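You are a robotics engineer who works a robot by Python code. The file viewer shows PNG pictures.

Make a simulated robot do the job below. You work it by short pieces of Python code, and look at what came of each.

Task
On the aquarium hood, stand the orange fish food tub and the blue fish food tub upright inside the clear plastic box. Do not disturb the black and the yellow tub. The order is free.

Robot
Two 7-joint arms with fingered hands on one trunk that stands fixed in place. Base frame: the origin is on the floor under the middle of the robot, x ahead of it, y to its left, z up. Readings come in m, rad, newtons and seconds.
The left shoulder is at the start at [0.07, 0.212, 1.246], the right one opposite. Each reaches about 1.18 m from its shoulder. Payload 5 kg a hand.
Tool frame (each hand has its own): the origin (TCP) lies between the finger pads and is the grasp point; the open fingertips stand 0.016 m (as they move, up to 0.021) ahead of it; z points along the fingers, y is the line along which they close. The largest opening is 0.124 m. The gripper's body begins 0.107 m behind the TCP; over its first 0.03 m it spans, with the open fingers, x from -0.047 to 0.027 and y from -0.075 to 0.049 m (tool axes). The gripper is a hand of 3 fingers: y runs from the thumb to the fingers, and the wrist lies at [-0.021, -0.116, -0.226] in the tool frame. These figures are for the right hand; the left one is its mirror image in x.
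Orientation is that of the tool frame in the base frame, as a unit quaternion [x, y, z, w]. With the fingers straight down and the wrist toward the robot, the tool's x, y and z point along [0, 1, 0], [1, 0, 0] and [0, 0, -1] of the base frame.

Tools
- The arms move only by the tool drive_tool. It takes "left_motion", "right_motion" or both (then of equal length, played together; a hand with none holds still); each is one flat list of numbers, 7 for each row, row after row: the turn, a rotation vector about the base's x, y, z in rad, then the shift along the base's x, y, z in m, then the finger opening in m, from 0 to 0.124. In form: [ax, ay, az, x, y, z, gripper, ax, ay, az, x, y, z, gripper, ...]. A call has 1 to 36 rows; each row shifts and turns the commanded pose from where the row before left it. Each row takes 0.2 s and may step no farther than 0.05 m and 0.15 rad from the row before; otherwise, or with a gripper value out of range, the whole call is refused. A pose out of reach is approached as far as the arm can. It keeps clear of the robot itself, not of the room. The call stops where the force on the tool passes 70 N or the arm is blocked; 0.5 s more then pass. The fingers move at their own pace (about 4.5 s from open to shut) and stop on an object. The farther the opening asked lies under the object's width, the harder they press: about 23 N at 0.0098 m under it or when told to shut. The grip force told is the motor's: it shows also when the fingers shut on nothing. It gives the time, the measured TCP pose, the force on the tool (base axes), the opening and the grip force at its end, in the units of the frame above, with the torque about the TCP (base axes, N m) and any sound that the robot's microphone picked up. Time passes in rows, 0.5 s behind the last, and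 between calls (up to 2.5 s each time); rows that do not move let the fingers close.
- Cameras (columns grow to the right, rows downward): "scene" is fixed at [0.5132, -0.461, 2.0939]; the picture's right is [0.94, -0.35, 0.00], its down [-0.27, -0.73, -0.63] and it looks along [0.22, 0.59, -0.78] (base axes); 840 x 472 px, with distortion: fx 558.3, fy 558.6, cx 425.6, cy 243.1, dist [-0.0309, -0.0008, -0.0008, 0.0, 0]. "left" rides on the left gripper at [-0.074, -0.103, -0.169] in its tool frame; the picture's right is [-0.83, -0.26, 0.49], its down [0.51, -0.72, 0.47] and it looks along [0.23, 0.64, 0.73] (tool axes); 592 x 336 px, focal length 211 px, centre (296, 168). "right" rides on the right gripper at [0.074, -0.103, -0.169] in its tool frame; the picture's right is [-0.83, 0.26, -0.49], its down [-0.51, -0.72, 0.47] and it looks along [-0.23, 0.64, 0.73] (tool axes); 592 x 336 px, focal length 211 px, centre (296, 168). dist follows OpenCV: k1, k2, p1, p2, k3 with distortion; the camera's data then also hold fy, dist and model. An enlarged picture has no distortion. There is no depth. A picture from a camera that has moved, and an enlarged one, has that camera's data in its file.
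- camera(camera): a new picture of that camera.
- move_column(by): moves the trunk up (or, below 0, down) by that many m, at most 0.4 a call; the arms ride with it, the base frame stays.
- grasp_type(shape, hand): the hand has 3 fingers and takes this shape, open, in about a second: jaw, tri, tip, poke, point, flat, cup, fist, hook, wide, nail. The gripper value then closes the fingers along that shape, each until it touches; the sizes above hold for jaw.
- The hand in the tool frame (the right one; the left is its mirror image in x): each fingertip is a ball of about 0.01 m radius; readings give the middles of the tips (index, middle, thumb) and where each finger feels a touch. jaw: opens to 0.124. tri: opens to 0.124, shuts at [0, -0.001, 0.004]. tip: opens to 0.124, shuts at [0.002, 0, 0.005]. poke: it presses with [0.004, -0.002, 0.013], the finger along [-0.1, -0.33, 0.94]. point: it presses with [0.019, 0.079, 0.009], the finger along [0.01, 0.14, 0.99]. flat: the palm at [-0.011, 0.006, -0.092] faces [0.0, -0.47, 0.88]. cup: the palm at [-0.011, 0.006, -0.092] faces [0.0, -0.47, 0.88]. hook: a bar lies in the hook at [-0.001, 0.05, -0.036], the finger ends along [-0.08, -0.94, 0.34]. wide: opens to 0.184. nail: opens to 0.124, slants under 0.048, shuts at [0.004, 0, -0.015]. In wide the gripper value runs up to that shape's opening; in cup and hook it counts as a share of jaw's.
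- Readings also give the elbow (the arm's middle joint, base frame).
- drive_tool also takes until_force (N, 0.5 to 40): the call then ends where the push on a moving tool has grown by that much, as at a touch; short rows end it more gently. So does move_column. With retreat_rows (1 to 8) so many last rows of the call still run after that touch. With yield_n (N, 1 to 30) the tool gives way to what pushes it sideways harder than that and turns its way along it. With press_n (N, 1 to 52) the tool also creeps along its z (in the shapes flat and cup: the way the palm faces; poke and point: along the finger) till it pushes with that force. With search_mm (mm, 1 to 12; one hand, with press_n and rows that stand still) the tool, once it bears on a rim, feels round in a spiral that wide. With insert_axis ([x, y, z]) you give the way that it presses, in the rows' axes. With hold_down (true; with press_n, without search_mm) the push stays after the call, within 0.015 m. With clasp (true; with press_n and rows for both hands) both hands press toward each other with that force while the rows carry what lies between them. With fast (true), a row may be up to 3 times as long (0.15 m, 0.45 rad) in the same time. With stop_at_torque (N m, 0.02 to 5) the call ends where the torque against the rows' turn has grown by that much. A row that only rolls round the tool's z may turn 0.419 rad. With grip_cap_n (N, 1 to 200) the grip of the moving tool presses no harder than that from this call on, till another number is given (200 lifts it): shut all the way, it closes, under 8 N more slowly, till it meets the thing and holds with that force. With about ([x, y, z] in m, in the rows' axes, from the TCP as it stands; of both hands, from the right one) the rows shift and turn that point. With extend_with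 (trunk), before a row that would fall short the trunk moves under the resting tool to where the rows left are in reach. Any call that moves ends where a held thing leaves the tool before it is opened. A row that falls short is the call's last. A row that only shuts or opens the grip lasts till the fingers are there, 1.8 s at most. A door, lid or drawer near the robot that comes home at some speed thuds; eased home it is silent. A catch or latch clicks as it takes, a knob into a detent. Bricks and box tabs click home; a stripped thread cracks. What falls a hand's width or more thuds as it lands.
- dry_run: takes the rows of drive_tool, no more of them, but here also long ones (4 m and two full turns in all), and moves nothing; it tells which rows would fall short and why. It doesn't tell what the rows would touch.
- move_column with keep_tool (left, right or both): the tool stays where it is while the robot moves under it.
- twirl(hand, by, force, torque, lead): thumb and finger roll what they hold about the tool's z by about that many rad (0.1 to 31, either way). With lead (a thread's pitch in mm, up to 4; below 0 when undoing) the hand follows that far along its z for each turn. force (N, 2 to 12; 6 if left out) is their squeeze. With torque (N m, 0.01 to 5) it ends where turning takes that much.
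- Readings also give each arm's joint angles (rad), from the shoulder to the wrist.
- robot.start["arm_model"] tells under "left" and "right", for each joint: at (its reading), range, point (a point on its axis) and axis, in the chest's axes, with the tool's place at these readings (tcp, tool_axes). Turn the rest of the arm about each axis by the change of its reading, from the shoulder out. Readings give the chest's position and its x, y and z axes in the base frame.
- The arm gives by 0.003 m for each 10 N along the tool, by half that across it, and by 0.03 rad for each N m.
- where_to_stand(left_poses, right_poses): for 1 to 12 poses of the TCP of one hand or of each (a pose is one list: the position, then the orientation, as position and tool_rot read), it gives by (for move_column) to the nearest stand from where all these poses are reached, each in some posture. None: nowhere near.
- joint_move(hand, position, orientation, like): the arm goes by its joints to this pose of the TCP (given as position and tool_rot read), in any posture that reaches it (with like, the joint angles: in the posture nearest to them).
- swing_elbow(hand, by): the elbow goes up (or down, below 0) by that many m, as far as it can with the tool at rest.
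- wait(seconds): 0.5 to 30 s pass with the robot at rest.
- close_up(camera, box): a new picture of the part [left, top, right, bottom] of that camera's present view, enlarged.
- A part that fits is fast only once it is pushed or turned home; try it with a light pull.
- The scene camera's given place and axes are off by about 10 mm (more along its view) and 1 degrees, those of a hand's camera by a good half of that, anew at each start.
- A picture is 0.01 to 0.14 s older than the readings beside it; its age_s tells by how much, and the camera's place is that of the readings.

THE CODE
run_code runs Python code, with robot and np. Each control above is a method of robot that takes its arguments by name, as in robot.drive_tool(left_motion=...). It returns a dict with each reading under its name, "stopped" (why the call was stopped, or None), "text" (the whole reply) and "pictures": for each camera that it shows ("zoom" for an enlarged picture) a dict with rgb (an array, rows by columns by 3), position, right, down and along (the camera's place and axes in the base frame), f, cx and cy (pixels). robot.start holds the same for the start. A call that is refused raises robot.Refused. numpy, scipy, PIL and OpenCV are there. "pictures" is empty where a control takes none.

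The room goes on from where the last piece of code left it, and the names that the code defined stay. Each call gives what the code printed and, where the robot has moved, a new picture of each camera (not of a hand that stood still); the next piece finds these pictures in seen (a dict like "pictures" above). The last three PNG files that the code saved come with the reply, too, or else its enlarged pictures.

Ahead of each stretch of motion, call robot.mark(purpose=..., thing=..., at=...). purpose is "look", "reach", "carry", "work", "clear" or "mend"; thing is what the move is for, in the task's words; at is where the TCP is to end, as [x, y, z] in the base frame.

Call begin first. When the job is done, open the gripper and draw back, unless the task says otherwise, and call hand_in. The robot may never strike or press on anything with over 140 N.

Request:
begin()

```text
The code runs in /workdir/runs/start0.
time: 0.0
left_position: [0.5697, 0.1897, 1.5508]
left_tool_rot: [0.707, 0.708, 0.0, 0.0]
left_contact_force: [-0.1, -0.2, -0.4]
left_ft_torque: [0.0, 0.0, 0.01]
left_grip_width: 0.1236
left_finger_force: 0.1
left_shape: jaw
left_fingertips: [[-0.0092, 0.0705, 0.0046], [0.0157, 0.0711, 0.0048], [0.0004, -0.0725, 0.0011]]
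left_joint angles: [2.644, 0.763, -1.105, 1.723, -1.527, 2.011, -2.178]
left_elbow: [0.3652, 0.5175, 1.4705]
right_position: [0.5222, -0.2966, 1.5907]
right_tool_rot: [0.707, 0.707, 0.0, 0.0]
right_contact_force: [0.4, 0.9, -0.9]
right_ft_torque: [-0.01, -0.01, 0.03]
right_grip_width: 0.1236
right_finger_force: 0.1
right_shape: jaw
right_fingertips: [[0.0095, 0.0704, 0.0045], [-0.0155, 0.0724, 0.0052], [0.0, -0.0717, 0.0022]]
right_joint angles: [0.524, 2.377, 0.688, 1.669, -0.932, 1.45, -2.585]
right_elbow: [0.0765, -0.525, 1.61]
trunk travel left (down, up): [-0.44, 0.123]
chest position: [0.0524, -0.0001, 1.2559]
chest axes: [[0.8942, -0.0002, -0.4477], [0.0002, 1.0, 0.0], [0.4477, -0.0001, 0.8942]]
at 0 s; pictures: scene, right, left
```

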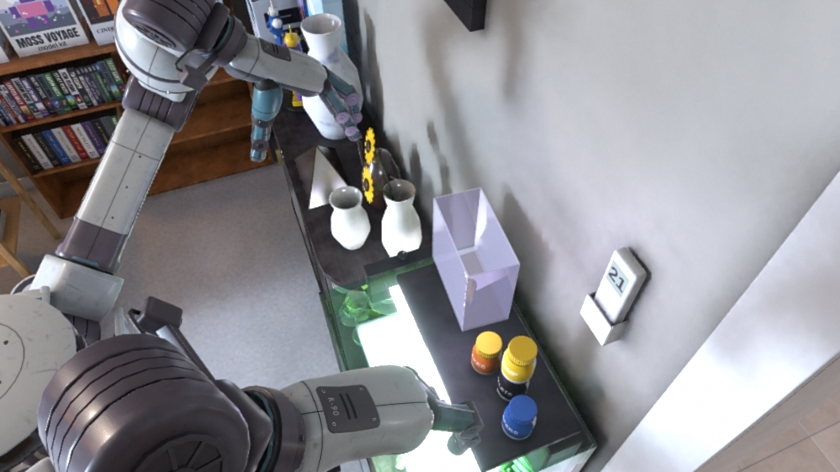

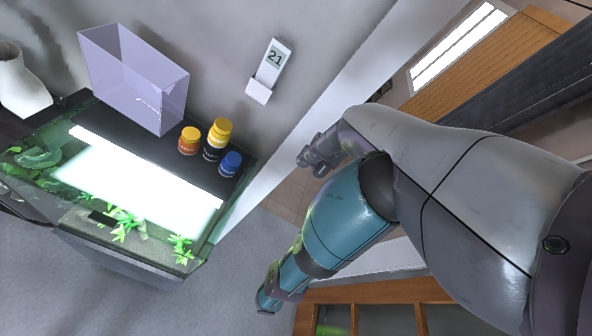

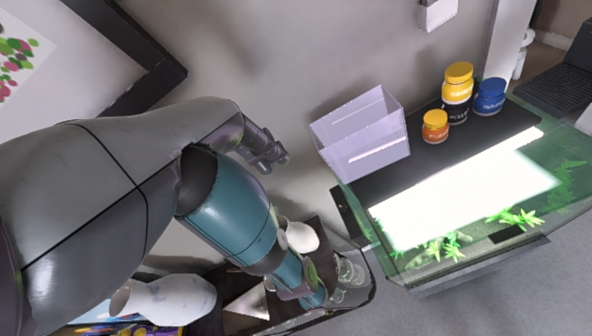

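```python
from PIL import Image
print(robot.start.keys())
for k,p in robot.start['pictures'].items():
    print(k,{a:b for a,b in p.items() if a!='rgb'})
z1=robot.close_up(camera='scene',box=[400,170,600,460])
z2=robot.close_up(camera='right',box=[60,10,280,200])
z3=robot.close_up(camera='left',box=[295,45,530,200])
for i,z in enumerate([z1,z2,z3]):
    p=z['pictures']['zoom']; print({a:b for a,b in p.items() if a!='rgb'},p['rgb'].shape)
    Image.fromarray(p['rgb']).save(f'z{i}.png')
print(robot.start['arm_model'])
```

```text
dict_keys(['stopped', 'text', 'time', 'left_position', 'left_tool_rot', 'left_contact_force', 'left_ft_torque', 'left_grip_width', 'left_finger_force', 'left_shape', 'left_fingertips', 'left_joint angles', 'left_elbow', 'right_position', 'right_tool_rot', 'right_contact_force', 'right_ft_torque', 'right_grip_width', 'right_finger_force', 'right_shape', 'right_fingertips', 'right_joint angles', 'right_elbow', 'trunk travel left (down, up)', 'chest position', 'chest axes', 'pictures', 'arm_model'])
scene {'position': array([ 0.5132, -0.461 ,  2.0939]), 'right': array([ 0.9363, -0.3512,  0.    ]), 'down': array([-0.2729, -0.7275, -0.6295]), 'along': array([ 0.2211,  0.5894, -0.777 ]), 'f': 558.3, 'cx': 425.6, 'cy': 243.1, 'fy': 558.6, 'dist': array([-0.0309, -0.0008, -0.0008,  0.    ,  0.    ]), 'model': 'radial', 'age_s': 0.109}
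right {'position': array([ 0.419 , -0.2234,  1.7605]), 'right': array([ 0.2631, -0.8303,  0.4913]), 'down': array([-0.7218, -0.5073, -0.4709]), 'along': array([ 0.6402, -0.2307, -0.7328]), 'f': 211.0, 'cx': 296.0, 'cy': 168.0, 'age_s': 0.129}
left {'position': array([0.4662, 0.1157, 1.7196]), 'right': array([-0.26  , -0.8313, -0.4913]), 'down': array([-0.7218,  0.5053, -0.4729]), 'along': array([ 0.6414,  0.2318, -0.7314]), 'f': 211.0, 'cx': 296.0, 'cy': 168.0, 'age_s': 0.129}
{'position': array([ 0.5132, -0.461 ,  2.0939]), 'right': array([ 0.9363, -0.3512,  0.    ]), 'down': array([-0.2729, -0.7275, -0.6295]), 'along': array([ 0.2211,  0.5894, -0.777 ]), 'f': 907.2, 'cx': 297.9, 'cy': 118.9, 'age_s': 0.109} (475, 840, 3)
{'position': array([ 0.419 , -0.2234,  1.7605]), 'right': array([ 0.2631, -0.8303,  0.4913]), 'down': array([-0.7218, -0.5073, -0.4709]), 'along': array([ 0.6402, -0.2307, -0.7328]), 'f': 373.1, 'cx': 518.8, 'cy': 279.4, 'age_s': 0.129} (336, 592, 3)
{'position': array([0.4662, 0.1157, 1.7196]), 'right': array([-0.26  , -0.8313, -0.4913]), 'down': array([-0.7218,  0.5053, -0.4729]), 'along': array([ 0.6414,  0.2318, -0.7314]), 'f': 457.4, 'cx': 43.5, 'cy': 266.6, 'age_s': 0.129} (336, 592, 3)
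{'left': {'at': [2.64348, 0.76341, -1.10392, 1.72334, -1.52804, 2.00992, -2.17765], 'range': [[-1.15192, 2.96706], [-0.40143, 2.56563], [-2.56563, 2.56563], [0.03491, 2.51327], [-2.86234, 2.86234], [-2.00713, 2.00713], [-3.00197, 3.00197]], 'point': [[0.02, 0.1279, 0.0], [0.02, 0.2117, 0.0], [0.0695, 0.311, 0.0911], [0.1815, 0.5193, 0.3308], [0.1717, 0.4354, 0.4496], [0.1262, 0.2124, 0.6455], [0.1754, 0.2123, 0.621]], 'axis': [[0.0, -1.0, 0.0], [-0.8785, 0.0, 0.4777], [-0.3451, -0.6914, -0.6347], [0.9332, -0.3252, -0.1532], [0.1517, 0.7428, -0.6521], [0.3655, 0.5709, 0.7352], [-0.8957, 0.0009, 0.4446]], 'slides': [False, False, False, False, False, False, False], 'tcp': [0.3307, 0.1907, 0.4957], 'tool_axes': [[0.0005, 1.0, -0.0011], [0.8941, 0.0, 0.4478], [0.4478, -0.0012, -0.8941]]}, 'right': {'at': [0.52377, 2.37766, 0.68818, 1.66923, -0.93131, 1.44985, -2.58518], 'range': [[-1.15192, 2.96706], [-0.40143, 2.56563], [-2.56563, 2.56563], [0.03491, 2.51327], [-2.86234, 2.86234], [-2.00713, 2.00713], [-3.00197, 3.00197]], 'point': [[0.02, -0.128, 0.0], [0.02, -0.2117, 0.0], [-0.0319, -0.311, 0.0897], [-0.1367, -0.5262, 0.3267], [-0.0798, -0.4752, 0.4509], [0.065, -0.3177, 0.6615], [0.1143, -0.3177, 0.6371]], 'axis': [[0.0, -1.0, 0.0], [-0.8659, 0.0, -0.5002], [-0.3612, -0.6917, 0.6253], [-0.8172, 0.5578, 0.145], [0.4825, 0.5244, 0.7016], [-0.2347, 0.8491, -0.4733], [0.8959, 0.0, -0.4442]], 'slides': [False, False, False, False, False, False, False], 'tcp': [0.2696, -0.2963, 0.5118], 'tool_axes': [[-0.0001, 1.0, -0.0001], [0.894, 0.0001, 0.4481], [0.4481, -0.0001, -0.894]]}}
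at 0 s; pictures: z0.png, z1.png, z2.png
```

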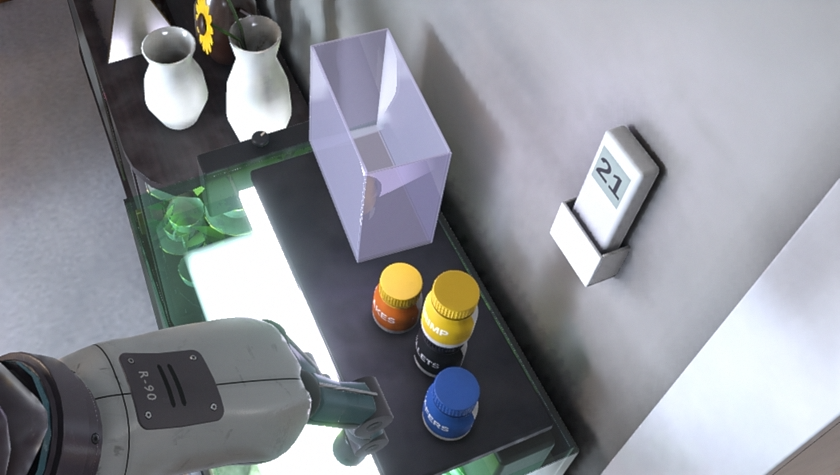

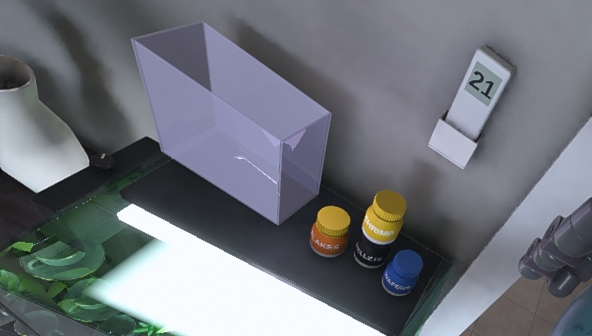

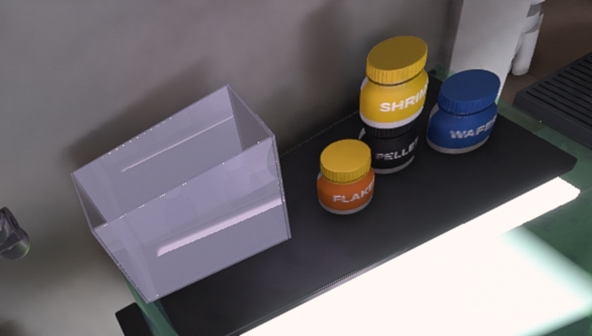

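```python
import cv2
Z={}
def zoom(name,cam,box,scale=1):
    p=robot.close_up(camera=cam,box=box)['pictures']['zoom']
    Z[name]=p
    im=Image.fromarray(p['rgb'])
    if scale!=1: im=im.resize((im.width*scale,im.height*scale),Image.BICUBIC)
    p['scale']=scale
    im.save(name+'.png')
    return p
zoom('sb','scene',[400,178,560,338],2)
zoom('rb','right',[70,15,200,145],2)
zoom('lb','left',[300,78,420,193],2)
```

```text
at 0 s; pictures: sb.png, rb.png, lb.png
```

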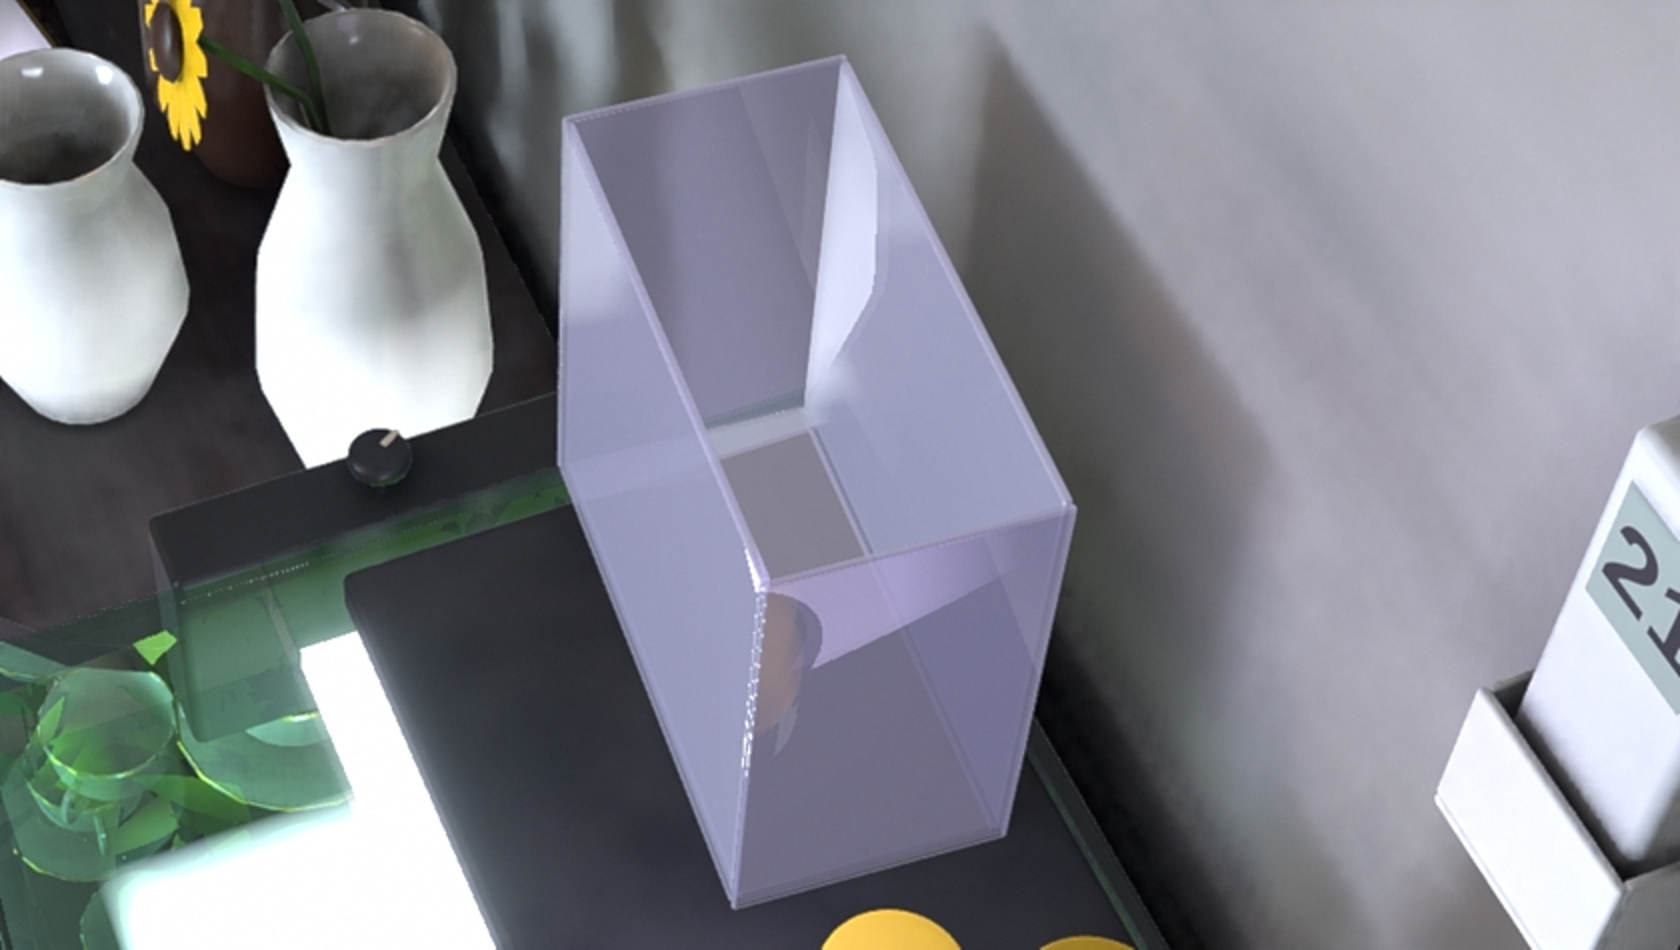

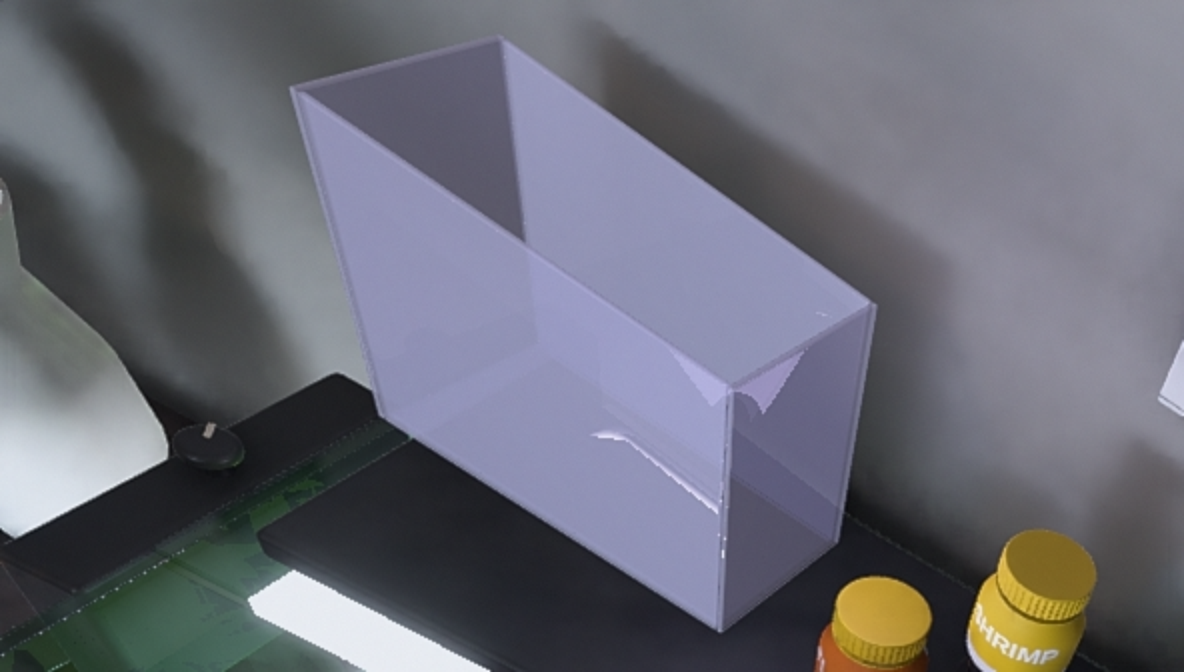

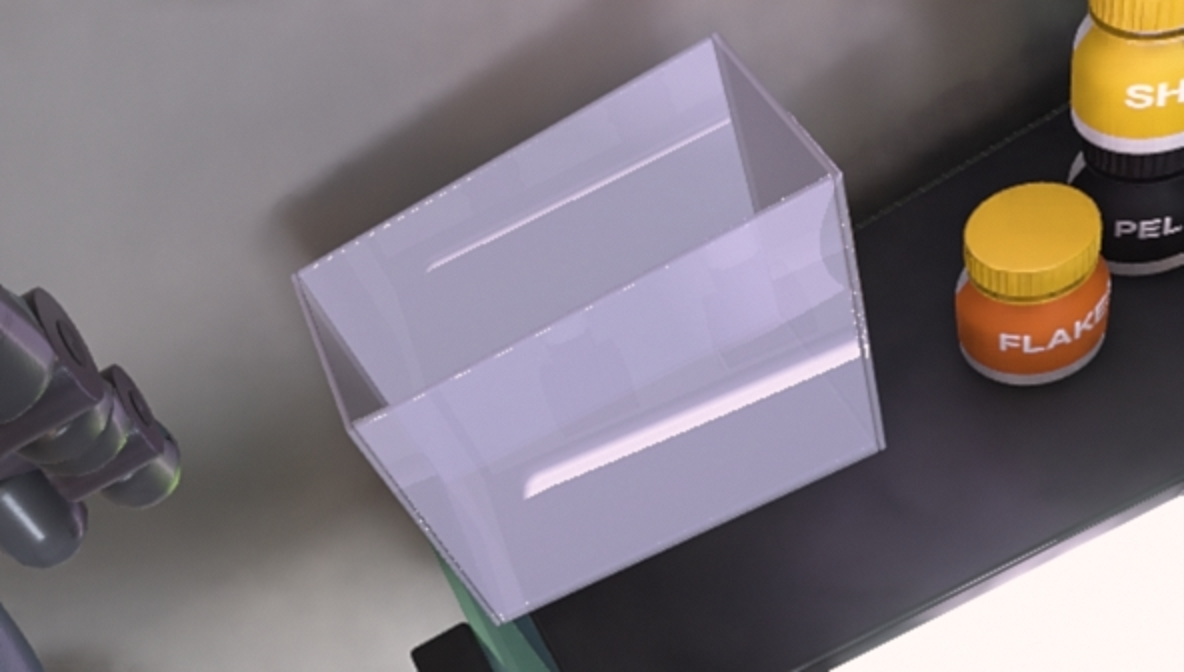

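```python
zoom('st','scene',[455,325,555,445],2)
zoom('rt','right',[170,112,255,184],2)
zoom('lt','left',[412,56,516,150],2)
```

```text
at 0 s; pictures: st.png, rt.png, lt.png
```

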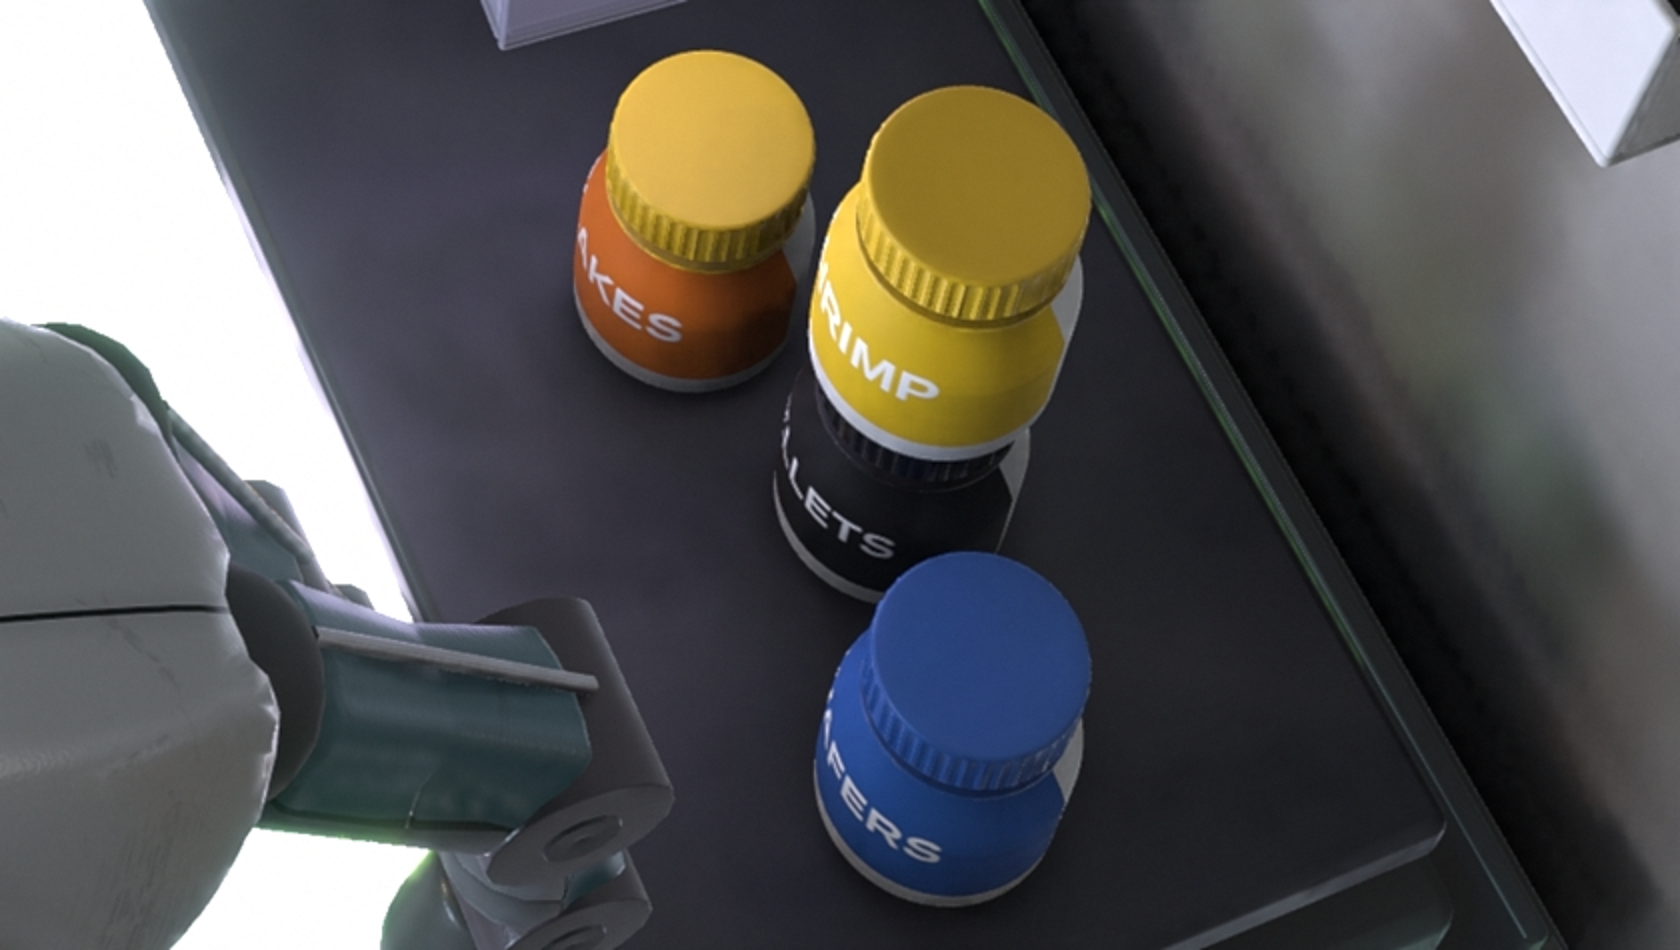

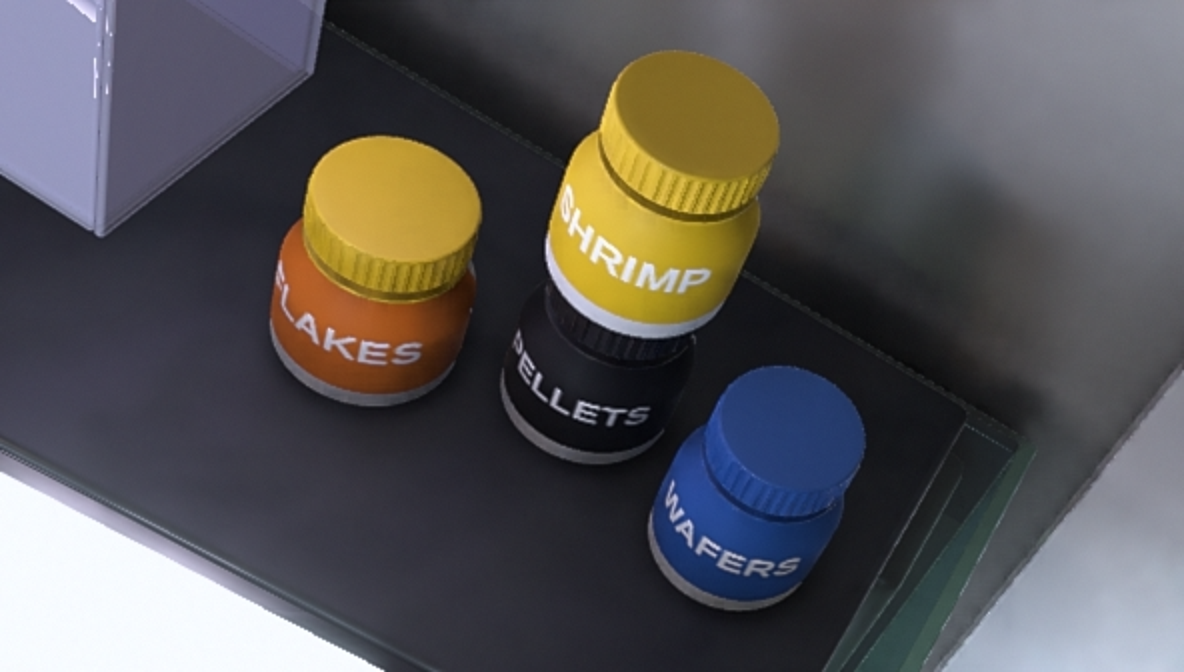

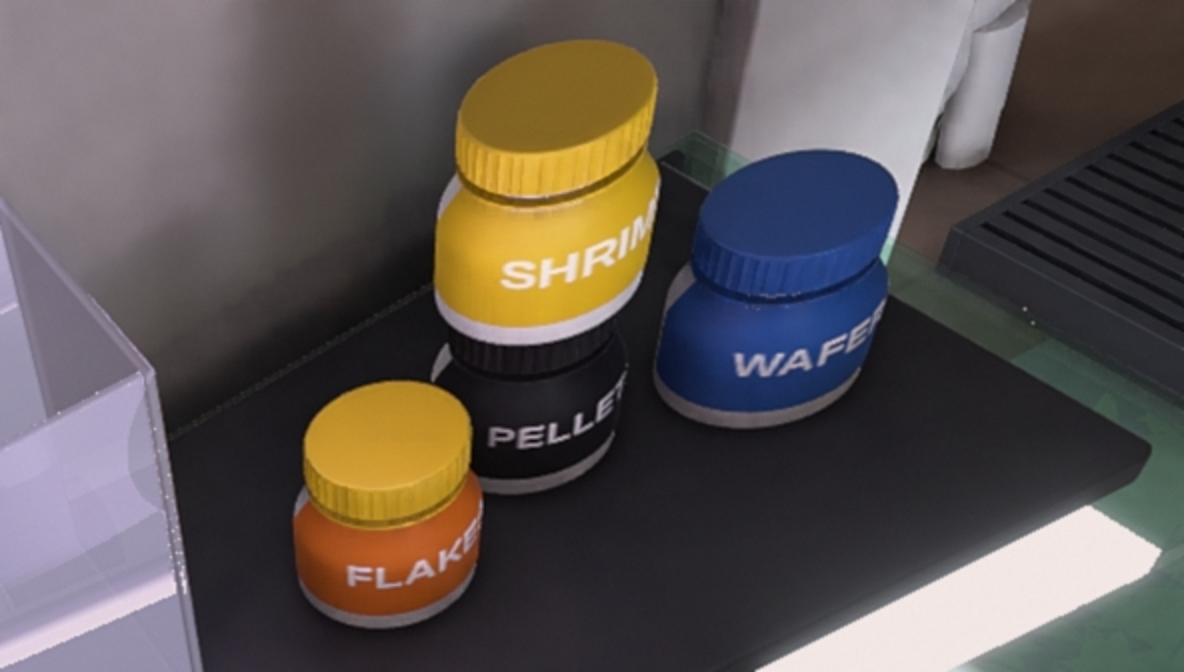

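```python
from scipy.optimize import least_squares
from scipy.spatial.transform import Rotation as Rot
np.set_printoptions(precision=4,suppress=True,linewidth=160)
def ray(p,u,v):
    s=p.get('scale',1)
    u=(u+0.5)/s-0.5; v=(v+0.5)/s-0.5
    d=p['right']*(u-p['cx'])/p['f']+p['down']*(v-p['cy'])/p['f']+p['along']
    return np.array(p['position']),d/np.linalg.norm(d)
def tri(rs):
    A=np.zeros((3,3));b=np.zeros(3)
    for o,d in rs:
        M=np.eye(3)-np.outer(d,d);A+=M;b+=M@o
    X=np.linalg.solve(A,b)
    return X,[np.linalg.norm(np.cross(X-o,d)) for o,d in rs]
obs={
'tFL':{'sb':(563,118),'rb':(291,88),'lb':(349,428)},
'tBL':{'sb':(845,55),'rb':(501,36),'lb':(292,274)},
'tBR':{'sb':(1076,505),'rb':(877,304),'lb':(716,33)},
'tFR':{'sb':(762,588),'rb':(728,392),'lb':(842,174)},
'bFR':{'sb':(734,909),'rb':(720,633),'lb':(886,448)},
'bBR':{'sb':(1007,836),'rb':(839,543)},
'bFL':{'sb':(558,464),'rb':(380,416),'lb':(499,625)},
'or':{'st':(712,141),'rt':(394,199),'lt':(388,436)},
'ye':{'st':(976,186),'rt':(692,117),'lt':(558,97)},
'bl':{'st':(981,657),'rt':(789,429),'lt':(799,204)},
}
for k,o in obs.items():
    X,e=tri([ray(Z[n],*uv) for n,uv in o.items()])
    print(k,X,np.array(e))
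```

```text
tFL [0.7599 0.1629 1.3867] [0.0032 0.0074 0.0048]
tBL [0.8477 0.1566 1.3866] [0.0039 0.0079 0.0047]
tBR [ 0.8351 -0.0191  1.3855] [0.0057 0.0075 0.0034]
tFR [ 0.7459 -0.013   1.385 ] [0.0053 0.0082 0.0039]
bFR [ 0.7473 -0.012   1.2162] [0.0056 0.0083 0.0036]
bBR [ 0.8502 -0.0052  1.1866] [0.0048 0.0048]
bFL [0.76   0.1645 1.2178] [0.0038 0.0079 0.0046]
or [ 0.7599 -0.0832  1.2866] [0.0061 0.0081 0.0034]
ye [ 0.7795 -0.1429  1.3574] [0.0067 0.0084 0.0037]
bl [ 0.7607 -0.2022  1.2855] [0.0074 0.0086 0.0034]
at 0 s; pictures: none, as the robot has not moved
```

```python
def proj(p,X):
    X=np.atleast_2d(X)-p['position']
    u=X@p['right']/(X@p['along'])*p['f']+p['cx']; v=X@p['down']/(X@p['along'])*p['f']+p['cy']
    s=p.get('scale',1)
    return np.c_[(u+.5)*s-.5,(v+.5)*s-.5]
S=robot.start
def tips(r,h):
    R=Rot.from_quat(r[h+'_tool_rot']); return np.array(r[h+'_position'])+R.apply(r[h+'_fingertips'])
from PIL import ImageDraw
def overlay(name,pts,rad=0.01):
    p=Z[name]; im=Image.open(name+'.png').convert('RGB'); d=ImageDraw.Draw(im)
    for X in pts:
        u,v=proj(p,X)[0]; r=rad*p['f']*p['scale']/((X-p['position'])@p['along'])
        r=abs(r)
        d.ellipse([u-r,v-r,u+r,v+r],outline=(255,0,0)); d.point([u,v],fill=(255,0,0))
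        print(name,u,v,r)
    im.save(name+'.png')
zoom('sl','scene',[235,80,375,170],2); overlay('sl',tips(S,'left'))
zoom('rf','right',[235,120,365,325],2); overlay('rf',tips(S,'right'))
zoom('sr','scene',[415,395,515,472],2); overlay('sr',tips(S,'right'))
```

```text
sl 1360.2853697495138 613.9677944109387 70.1655428285059
sl 1316.8411504527007 508.3256173910704 68.92616891200838
sl 336.27949276146705 792.5064376357155 72.682112019258
rf 614.5690119688984 128.1381196503329 27.275450300292228
rf 669.0082521322104 159.63992395361547 26.48568270006599
rf 513.8356711180971 562.4088365968476 42.40469703756961
sr 532.98528877633 409.64794540078697 131.8044704061862
sr 682.0475289884303 716.5543489274858 135.42311486343462
sr -1301.8642417522415 1224.6415460641663 142.55559438008333
at 0 s; pictures: sl.png, rf.png, sr.png
```

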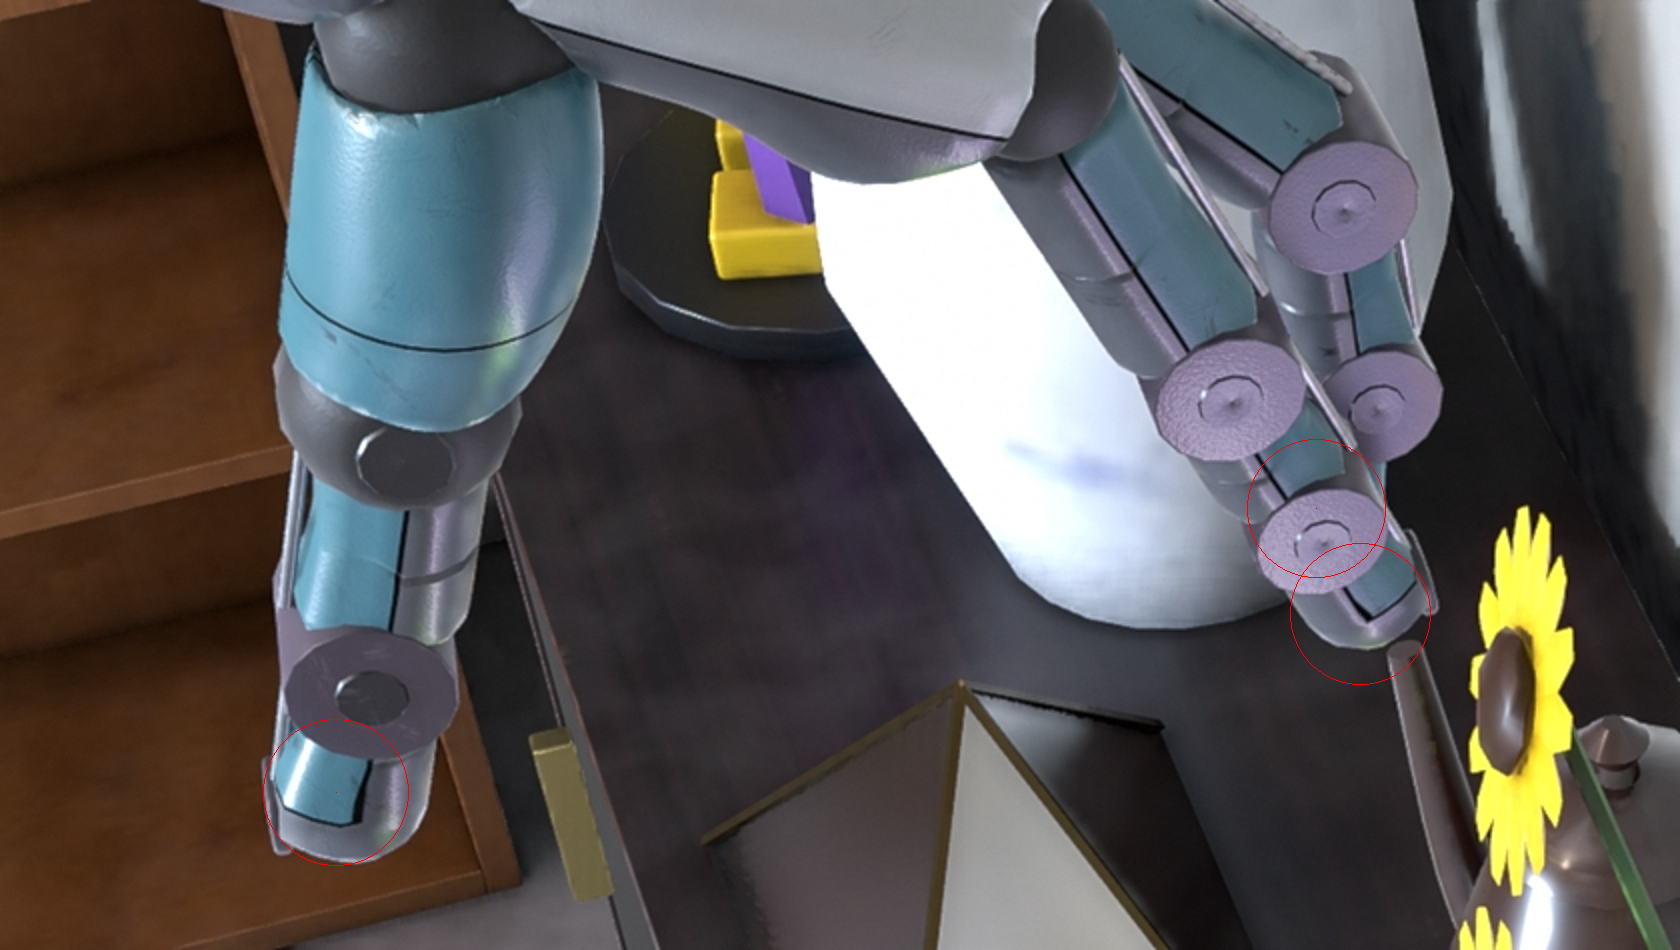

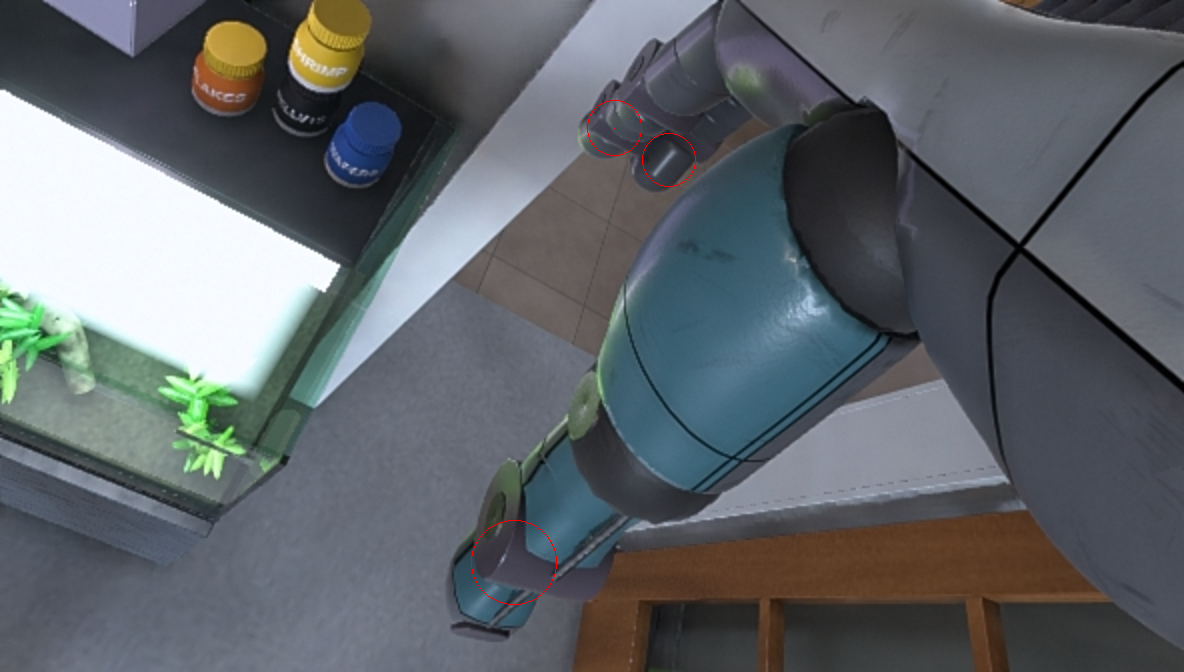

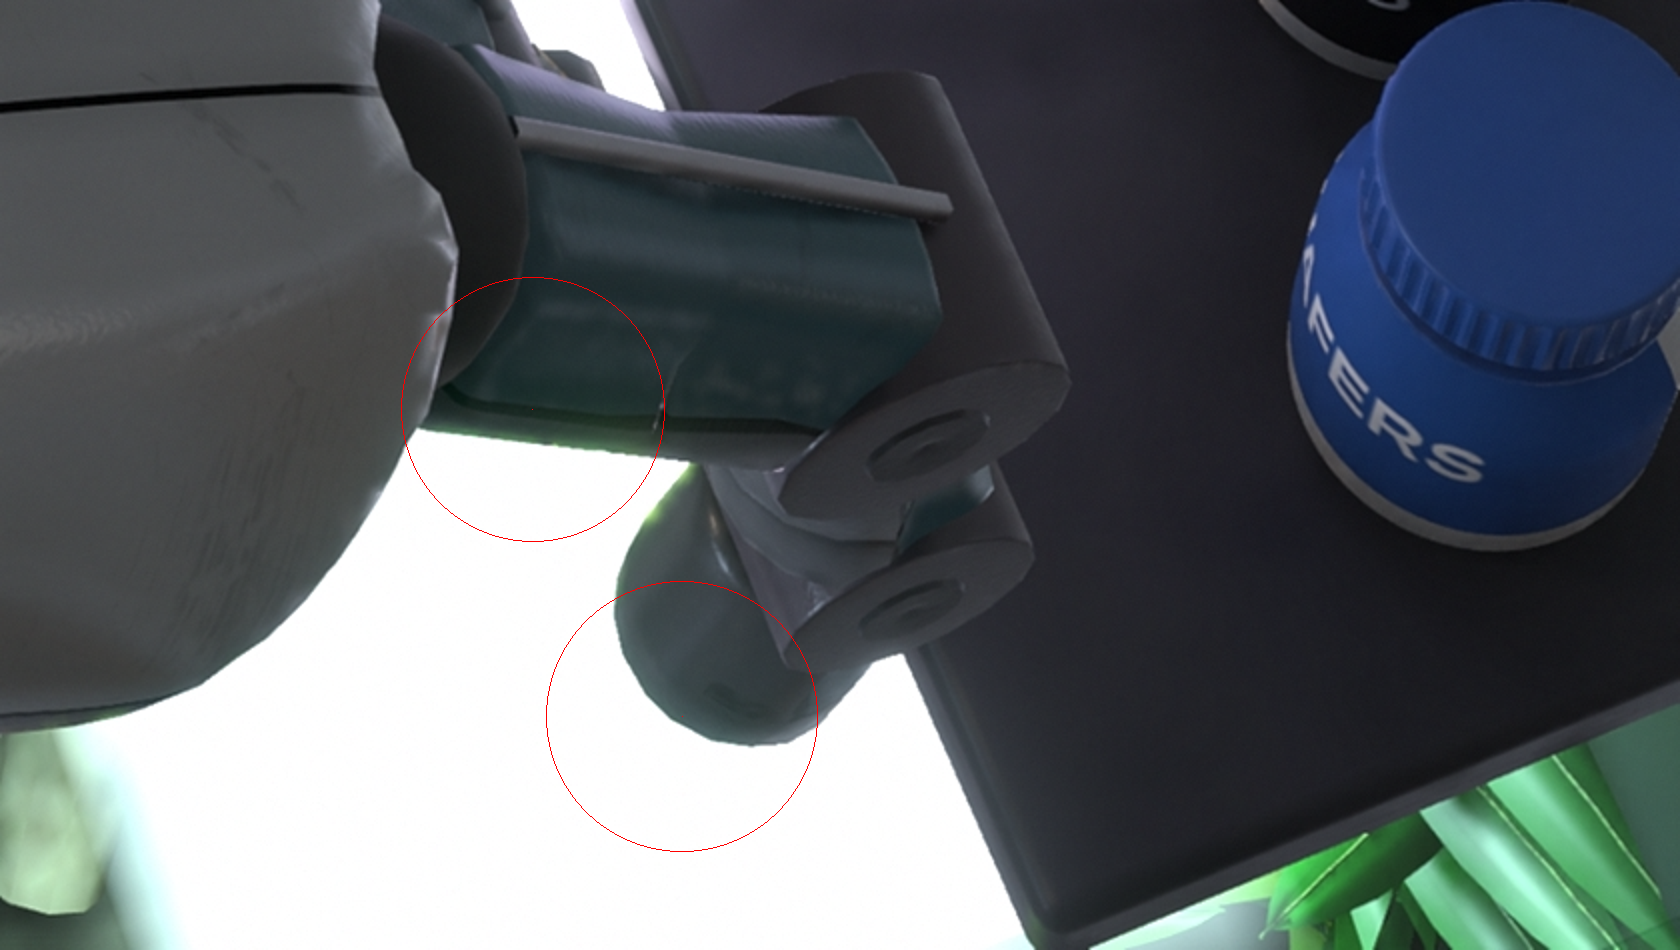

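```python
zoom('lf','left',[235,120,300,185],2); overlay('lf',tips(S,'left'))
zoom('rf2','right',[290,125,355,190],2); overlay('rf2',tips(S,'right'))
zoom('sh','scene',[100,0,400,200],2)
```

```text
lf 766.5928425968001 403.68962217937747 86.05793736669659
lf 595.2651708293463 508.9725185089282 83.97720984453046
lf 1071.5998480423277 1787.8414265520282 135.17992860125685
rf2 429.74323699964566 351.2270014534937 86.03046166144804
rf2 601.4519681914455 450.587955628133 83.53942776449385
rf2 112.01664687249453 1720.9756161832897 133.75015343804853
at 0 s; pictures: lf.png, rf2.png, sh.png
```

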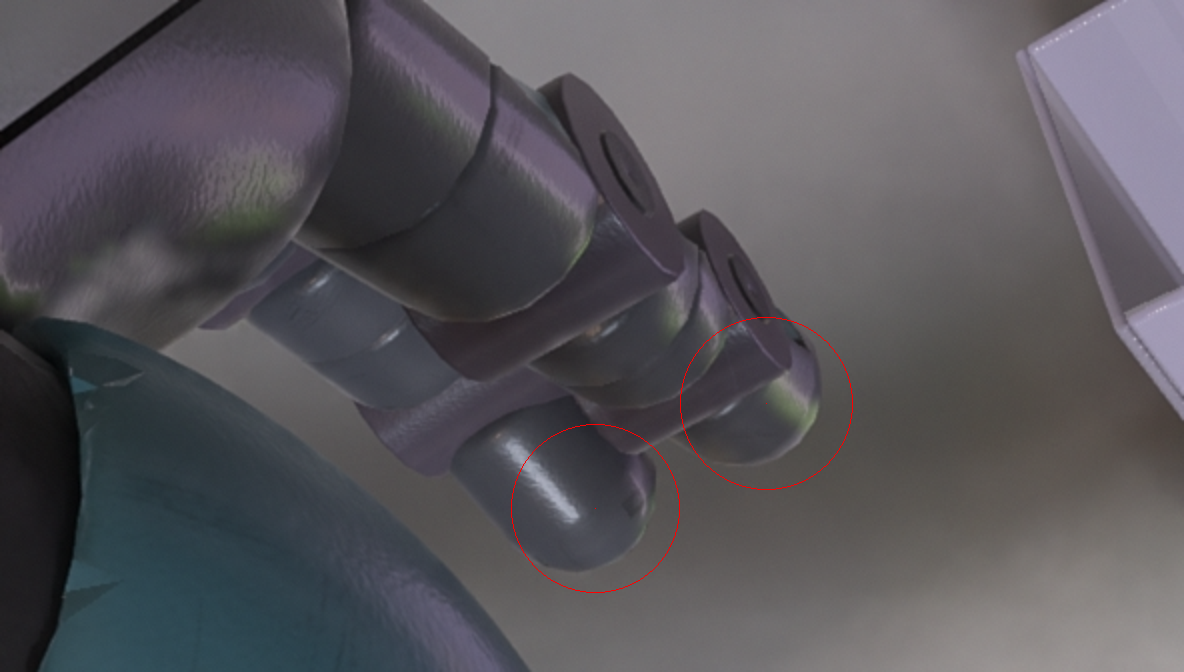

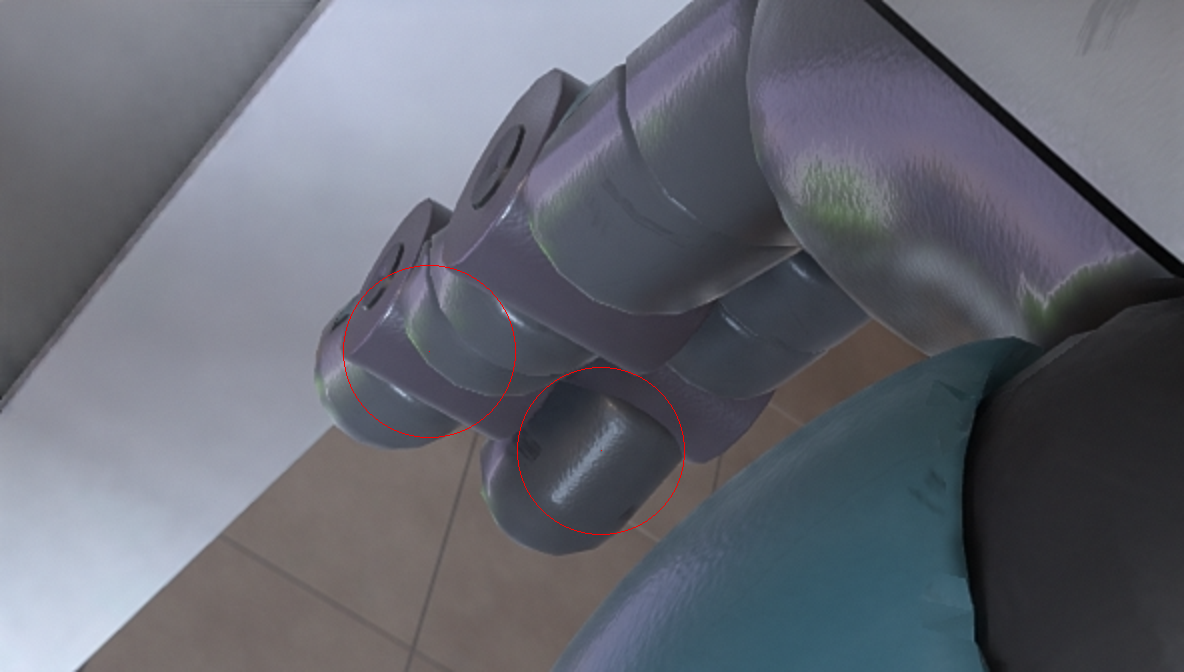

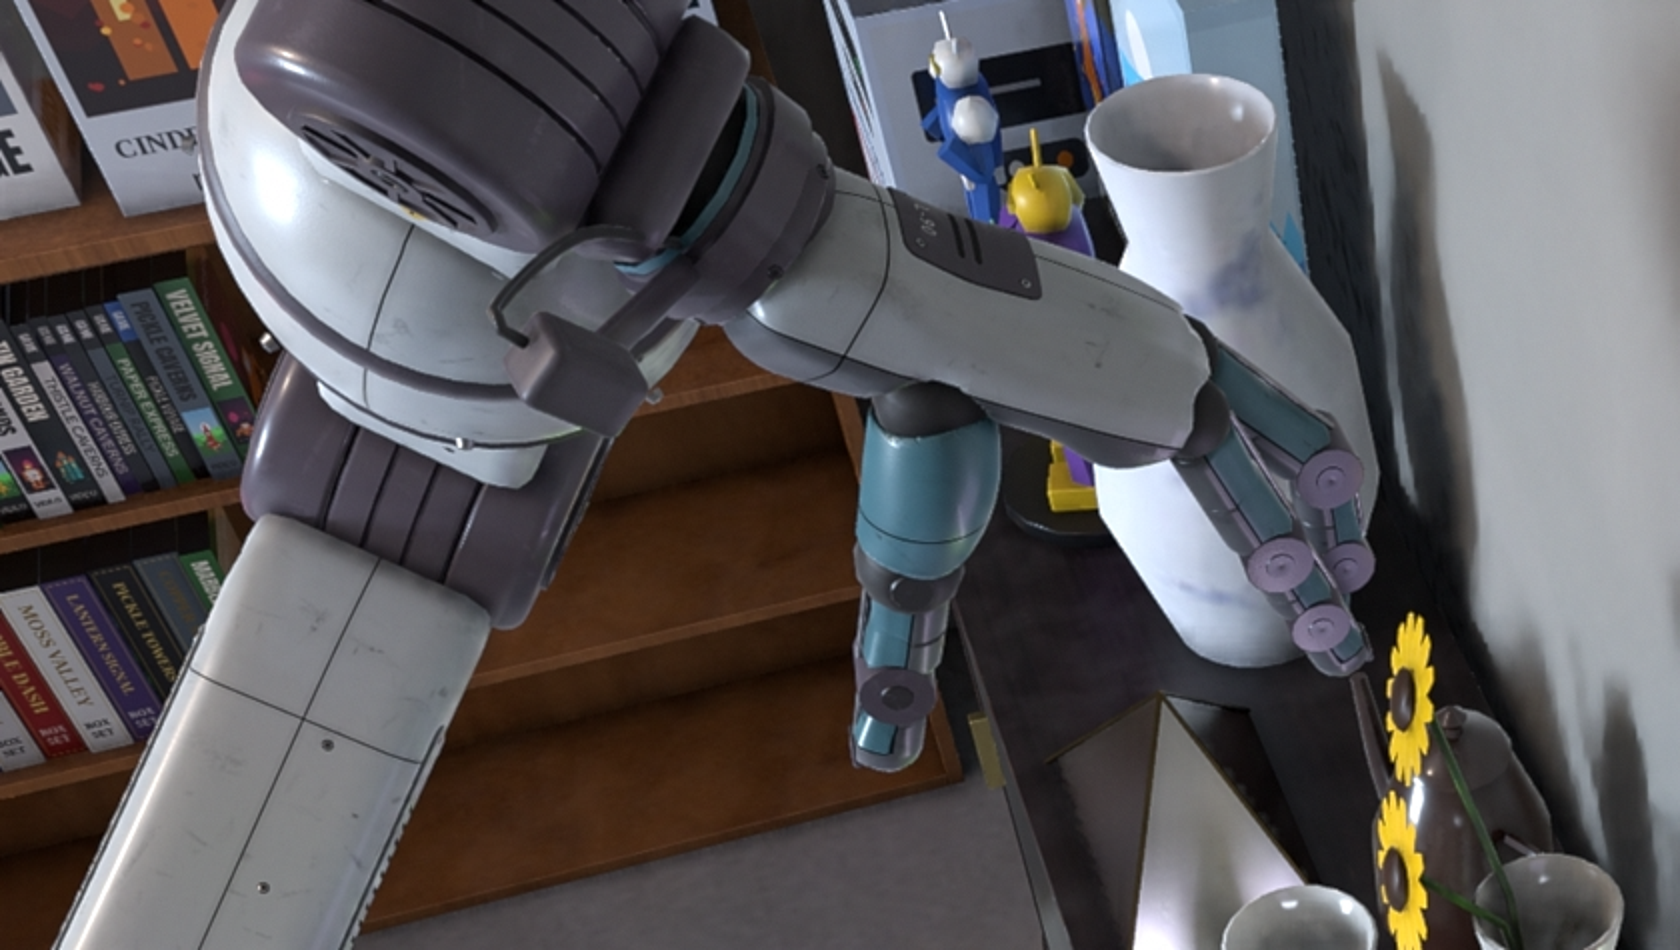

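```python
for n in Z:
    Z[n]['cam']={'s':'scene','r':'right','l':'left'}[n[0]]
def corr(p,c):
    # c: 6 params in camera frame (t, rotvec)
    B=np.array([p['right'],p['down'],p['along']]).T
    U,_,Vt=np.linalg.svd(B);B=U@Vt
    B2=B@Rot.from_rotvec(c[3:]).as_matrix()
    q=dict(p);q['position']=p['position']+B@c[:3];q['right'],q['down'],q['along']=B2.T
    return q
known=[('sr',tips(S,'right')[1],(750,611),0.001),('sl',tips(S,'left')[0],(1361,580),0.001),('sl',tips(S,'left')[2],(354,784),0.001),
('lf',tips(S,'left')[0],(741,384),0.0007),('lf',tips(S,'left')[1],(575,491),0.0007),
('rf2',tips(S,'right')[0],(395,369),0.0007),('rf2',tips(S,'right')[1],(561,475),0.0007)]
def boxpts(b):
    cx,cy,yaw,W,L,z0,H=b
    ex=np.array([np.cos(yaw),np.sin(yaw),0]);ey=np.array([-np.sin(yaw),np.cos(yaw),0])
    o={}
    for t,z in (('t',z0+H),('b',z0)):
        for f,sx in (('F',-1),('B',1)):
            for l,sy in (('L',1),('R',-1)):
                o[t+f+l]=np.array([cx,cy,z])+sx*W/2*ex+sy*L/2*ey
    return o
cams=['scene','right','left']
def BA(obs,known,verbose=True):
    free=[k for k in obs if k not in boxpts(np.zeros(7))]
    x0=np.r_[np.zeros(18),[0.797,0.072,-0.07,0.089,0.176,1.217,0.169],np.concatenate([tri([ray(Z[n],*uv) for n,uv in obs[k].items()])[0] for k in free])]
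    def res(x):
        C={c:x[6*i:6*i+6] for i,c in enumerate(cams)}
        P=boxpts(x[18:25]); P.update({k:x[25+3*i:28+3*i] for i,k in enumerate(free)})
        ZZ={n:corr(p,C[p['cam']]) for n,p in Z.items() if 'cam' in p}
        r=[]
        for k,o in obs.items():
            for n,uv in o.items():
                r+=list((proj(ZZ[n],P[k])[0]-uv)/2.0)
        for n,X,uv,s in known:
            p=ZZ[n]; r+=list((proj(p,X)[0]-uv)*((X-p['position'])@p['along'])/p['f']/p['scale']/s)
        r+=list(C['scene']/np.array([.007,.007,.012,.012,.012,.012]))
        for c in cams[1:]: r+=list(C[c]/np.array([.004,.004,.006,.007,.007,.007]))
        return np.array(r)
    s=least_squares(res,x0)
    sd=np.sqrt(np.diag(np.linalg.inv(s.jac.T@s.jac)))
    x=s.x
    C={c:x[6*i:6*i+6] for i,c in enumerate(cams)}
    P={k:x[25+3*i:28+3*i] for i,k in enumerate(free)}
    if verbose:
        print(s.cost,np.abs(s.fun).max()); print(C); print('box',x[18:25],sd[18:25])
        for i,k in enumerate(free): print(k,P[k],sd[25+3*i:28+3*i])
    return C,x[18:25],P
C,box,P=BA(obs,known)
def cz(n): return corr(Z[n],C[Z[n]['cam']])
# hand geometry
def toolplane(n,uv,r,h,x):
    o,d=ray(cz(n),*uv);R=Rot.from_quat(r[h+'_tool_rot']).inv()
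    o=R.apply(o-np.array(r[h+'_position']));d=R.apply(d)
    return o+d*(x-o[0])/d[0]
for nm,uv,x in [('DIP',(1321,629),-0.02),('PIP',(1279,566),-0.021),('MCP',(1195,420),-0.011),('tIP',(897,697),-0.012),('tMCP',(910,592),-0.014),('tCMC',(925,400),0),('tbulge',(860,490),0),('tbulge2',(1000,480),0),('PIPm',(1331,480),0.004)]:
    print(nm,toolplane('sh',uv,S,'left',x))
```

```text
17.02643083509814 2.183830108205143
{'scene': array([-0.0053,  0.0057, -0.0028,  0.0002,  0.0036,  0.0135]), 'right': array([ 0.003 , -0.0012, -0.0001,  0.005 ,  0.0068,  0.0009]), 'left': array([ 0.0014,  0.0006,  0.0027, -0.0068,  0.0043, -0.0034])}
box [ 0.7978  0.0698 -0.0799  0.0889  0.1773  1.2157  0.1679] [0.0014 0.001  0.0028 0.0005 0.0006 0.0028 0.0012]
or [ 0.7595 -0.0859  1.285 ] [0.0014 0.0008 0.0025]
ye [ 0.7794 -0.1458  1.3556] [0.0014 0.0007 0.0022]
bl [ 0.76   -0.2052  1.2841] [0.0015 0.0008 0.0027]
DIP [-0.02    0.0633 -0.014 ]
PIP [-0.021   0.053  -0.0422]
MCP [-0.011   0.0371 -0.0919]
tIP [-0.012  -0.066  -0.0215]
tMCP [-0.014  -0.0537 -0.059 ]
tCMC [ 0.     -0.0348 -0.1102]
tbulge [ 0.     -0.0588 -0.0865]
tbulge2 [ 0.     -0.0201 -0.0792]
PIPm [ 0.004   0.0777 -0.0496]
at 0 s; pictures: none, as the robot has not moved
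```

```python
zoom('sw','scene',[560,235,680,355],2); Z['sw']['cam']='scene'
zoom('rw','right',[235,30,305,112],2); Z['rw']['cam']='right'
zoom('lw','left',[0,0,300,170],2); Z['lw']['cam']='left'
```

```text
at 0 s; pictures: sw.png, rw.png, lw.png
```

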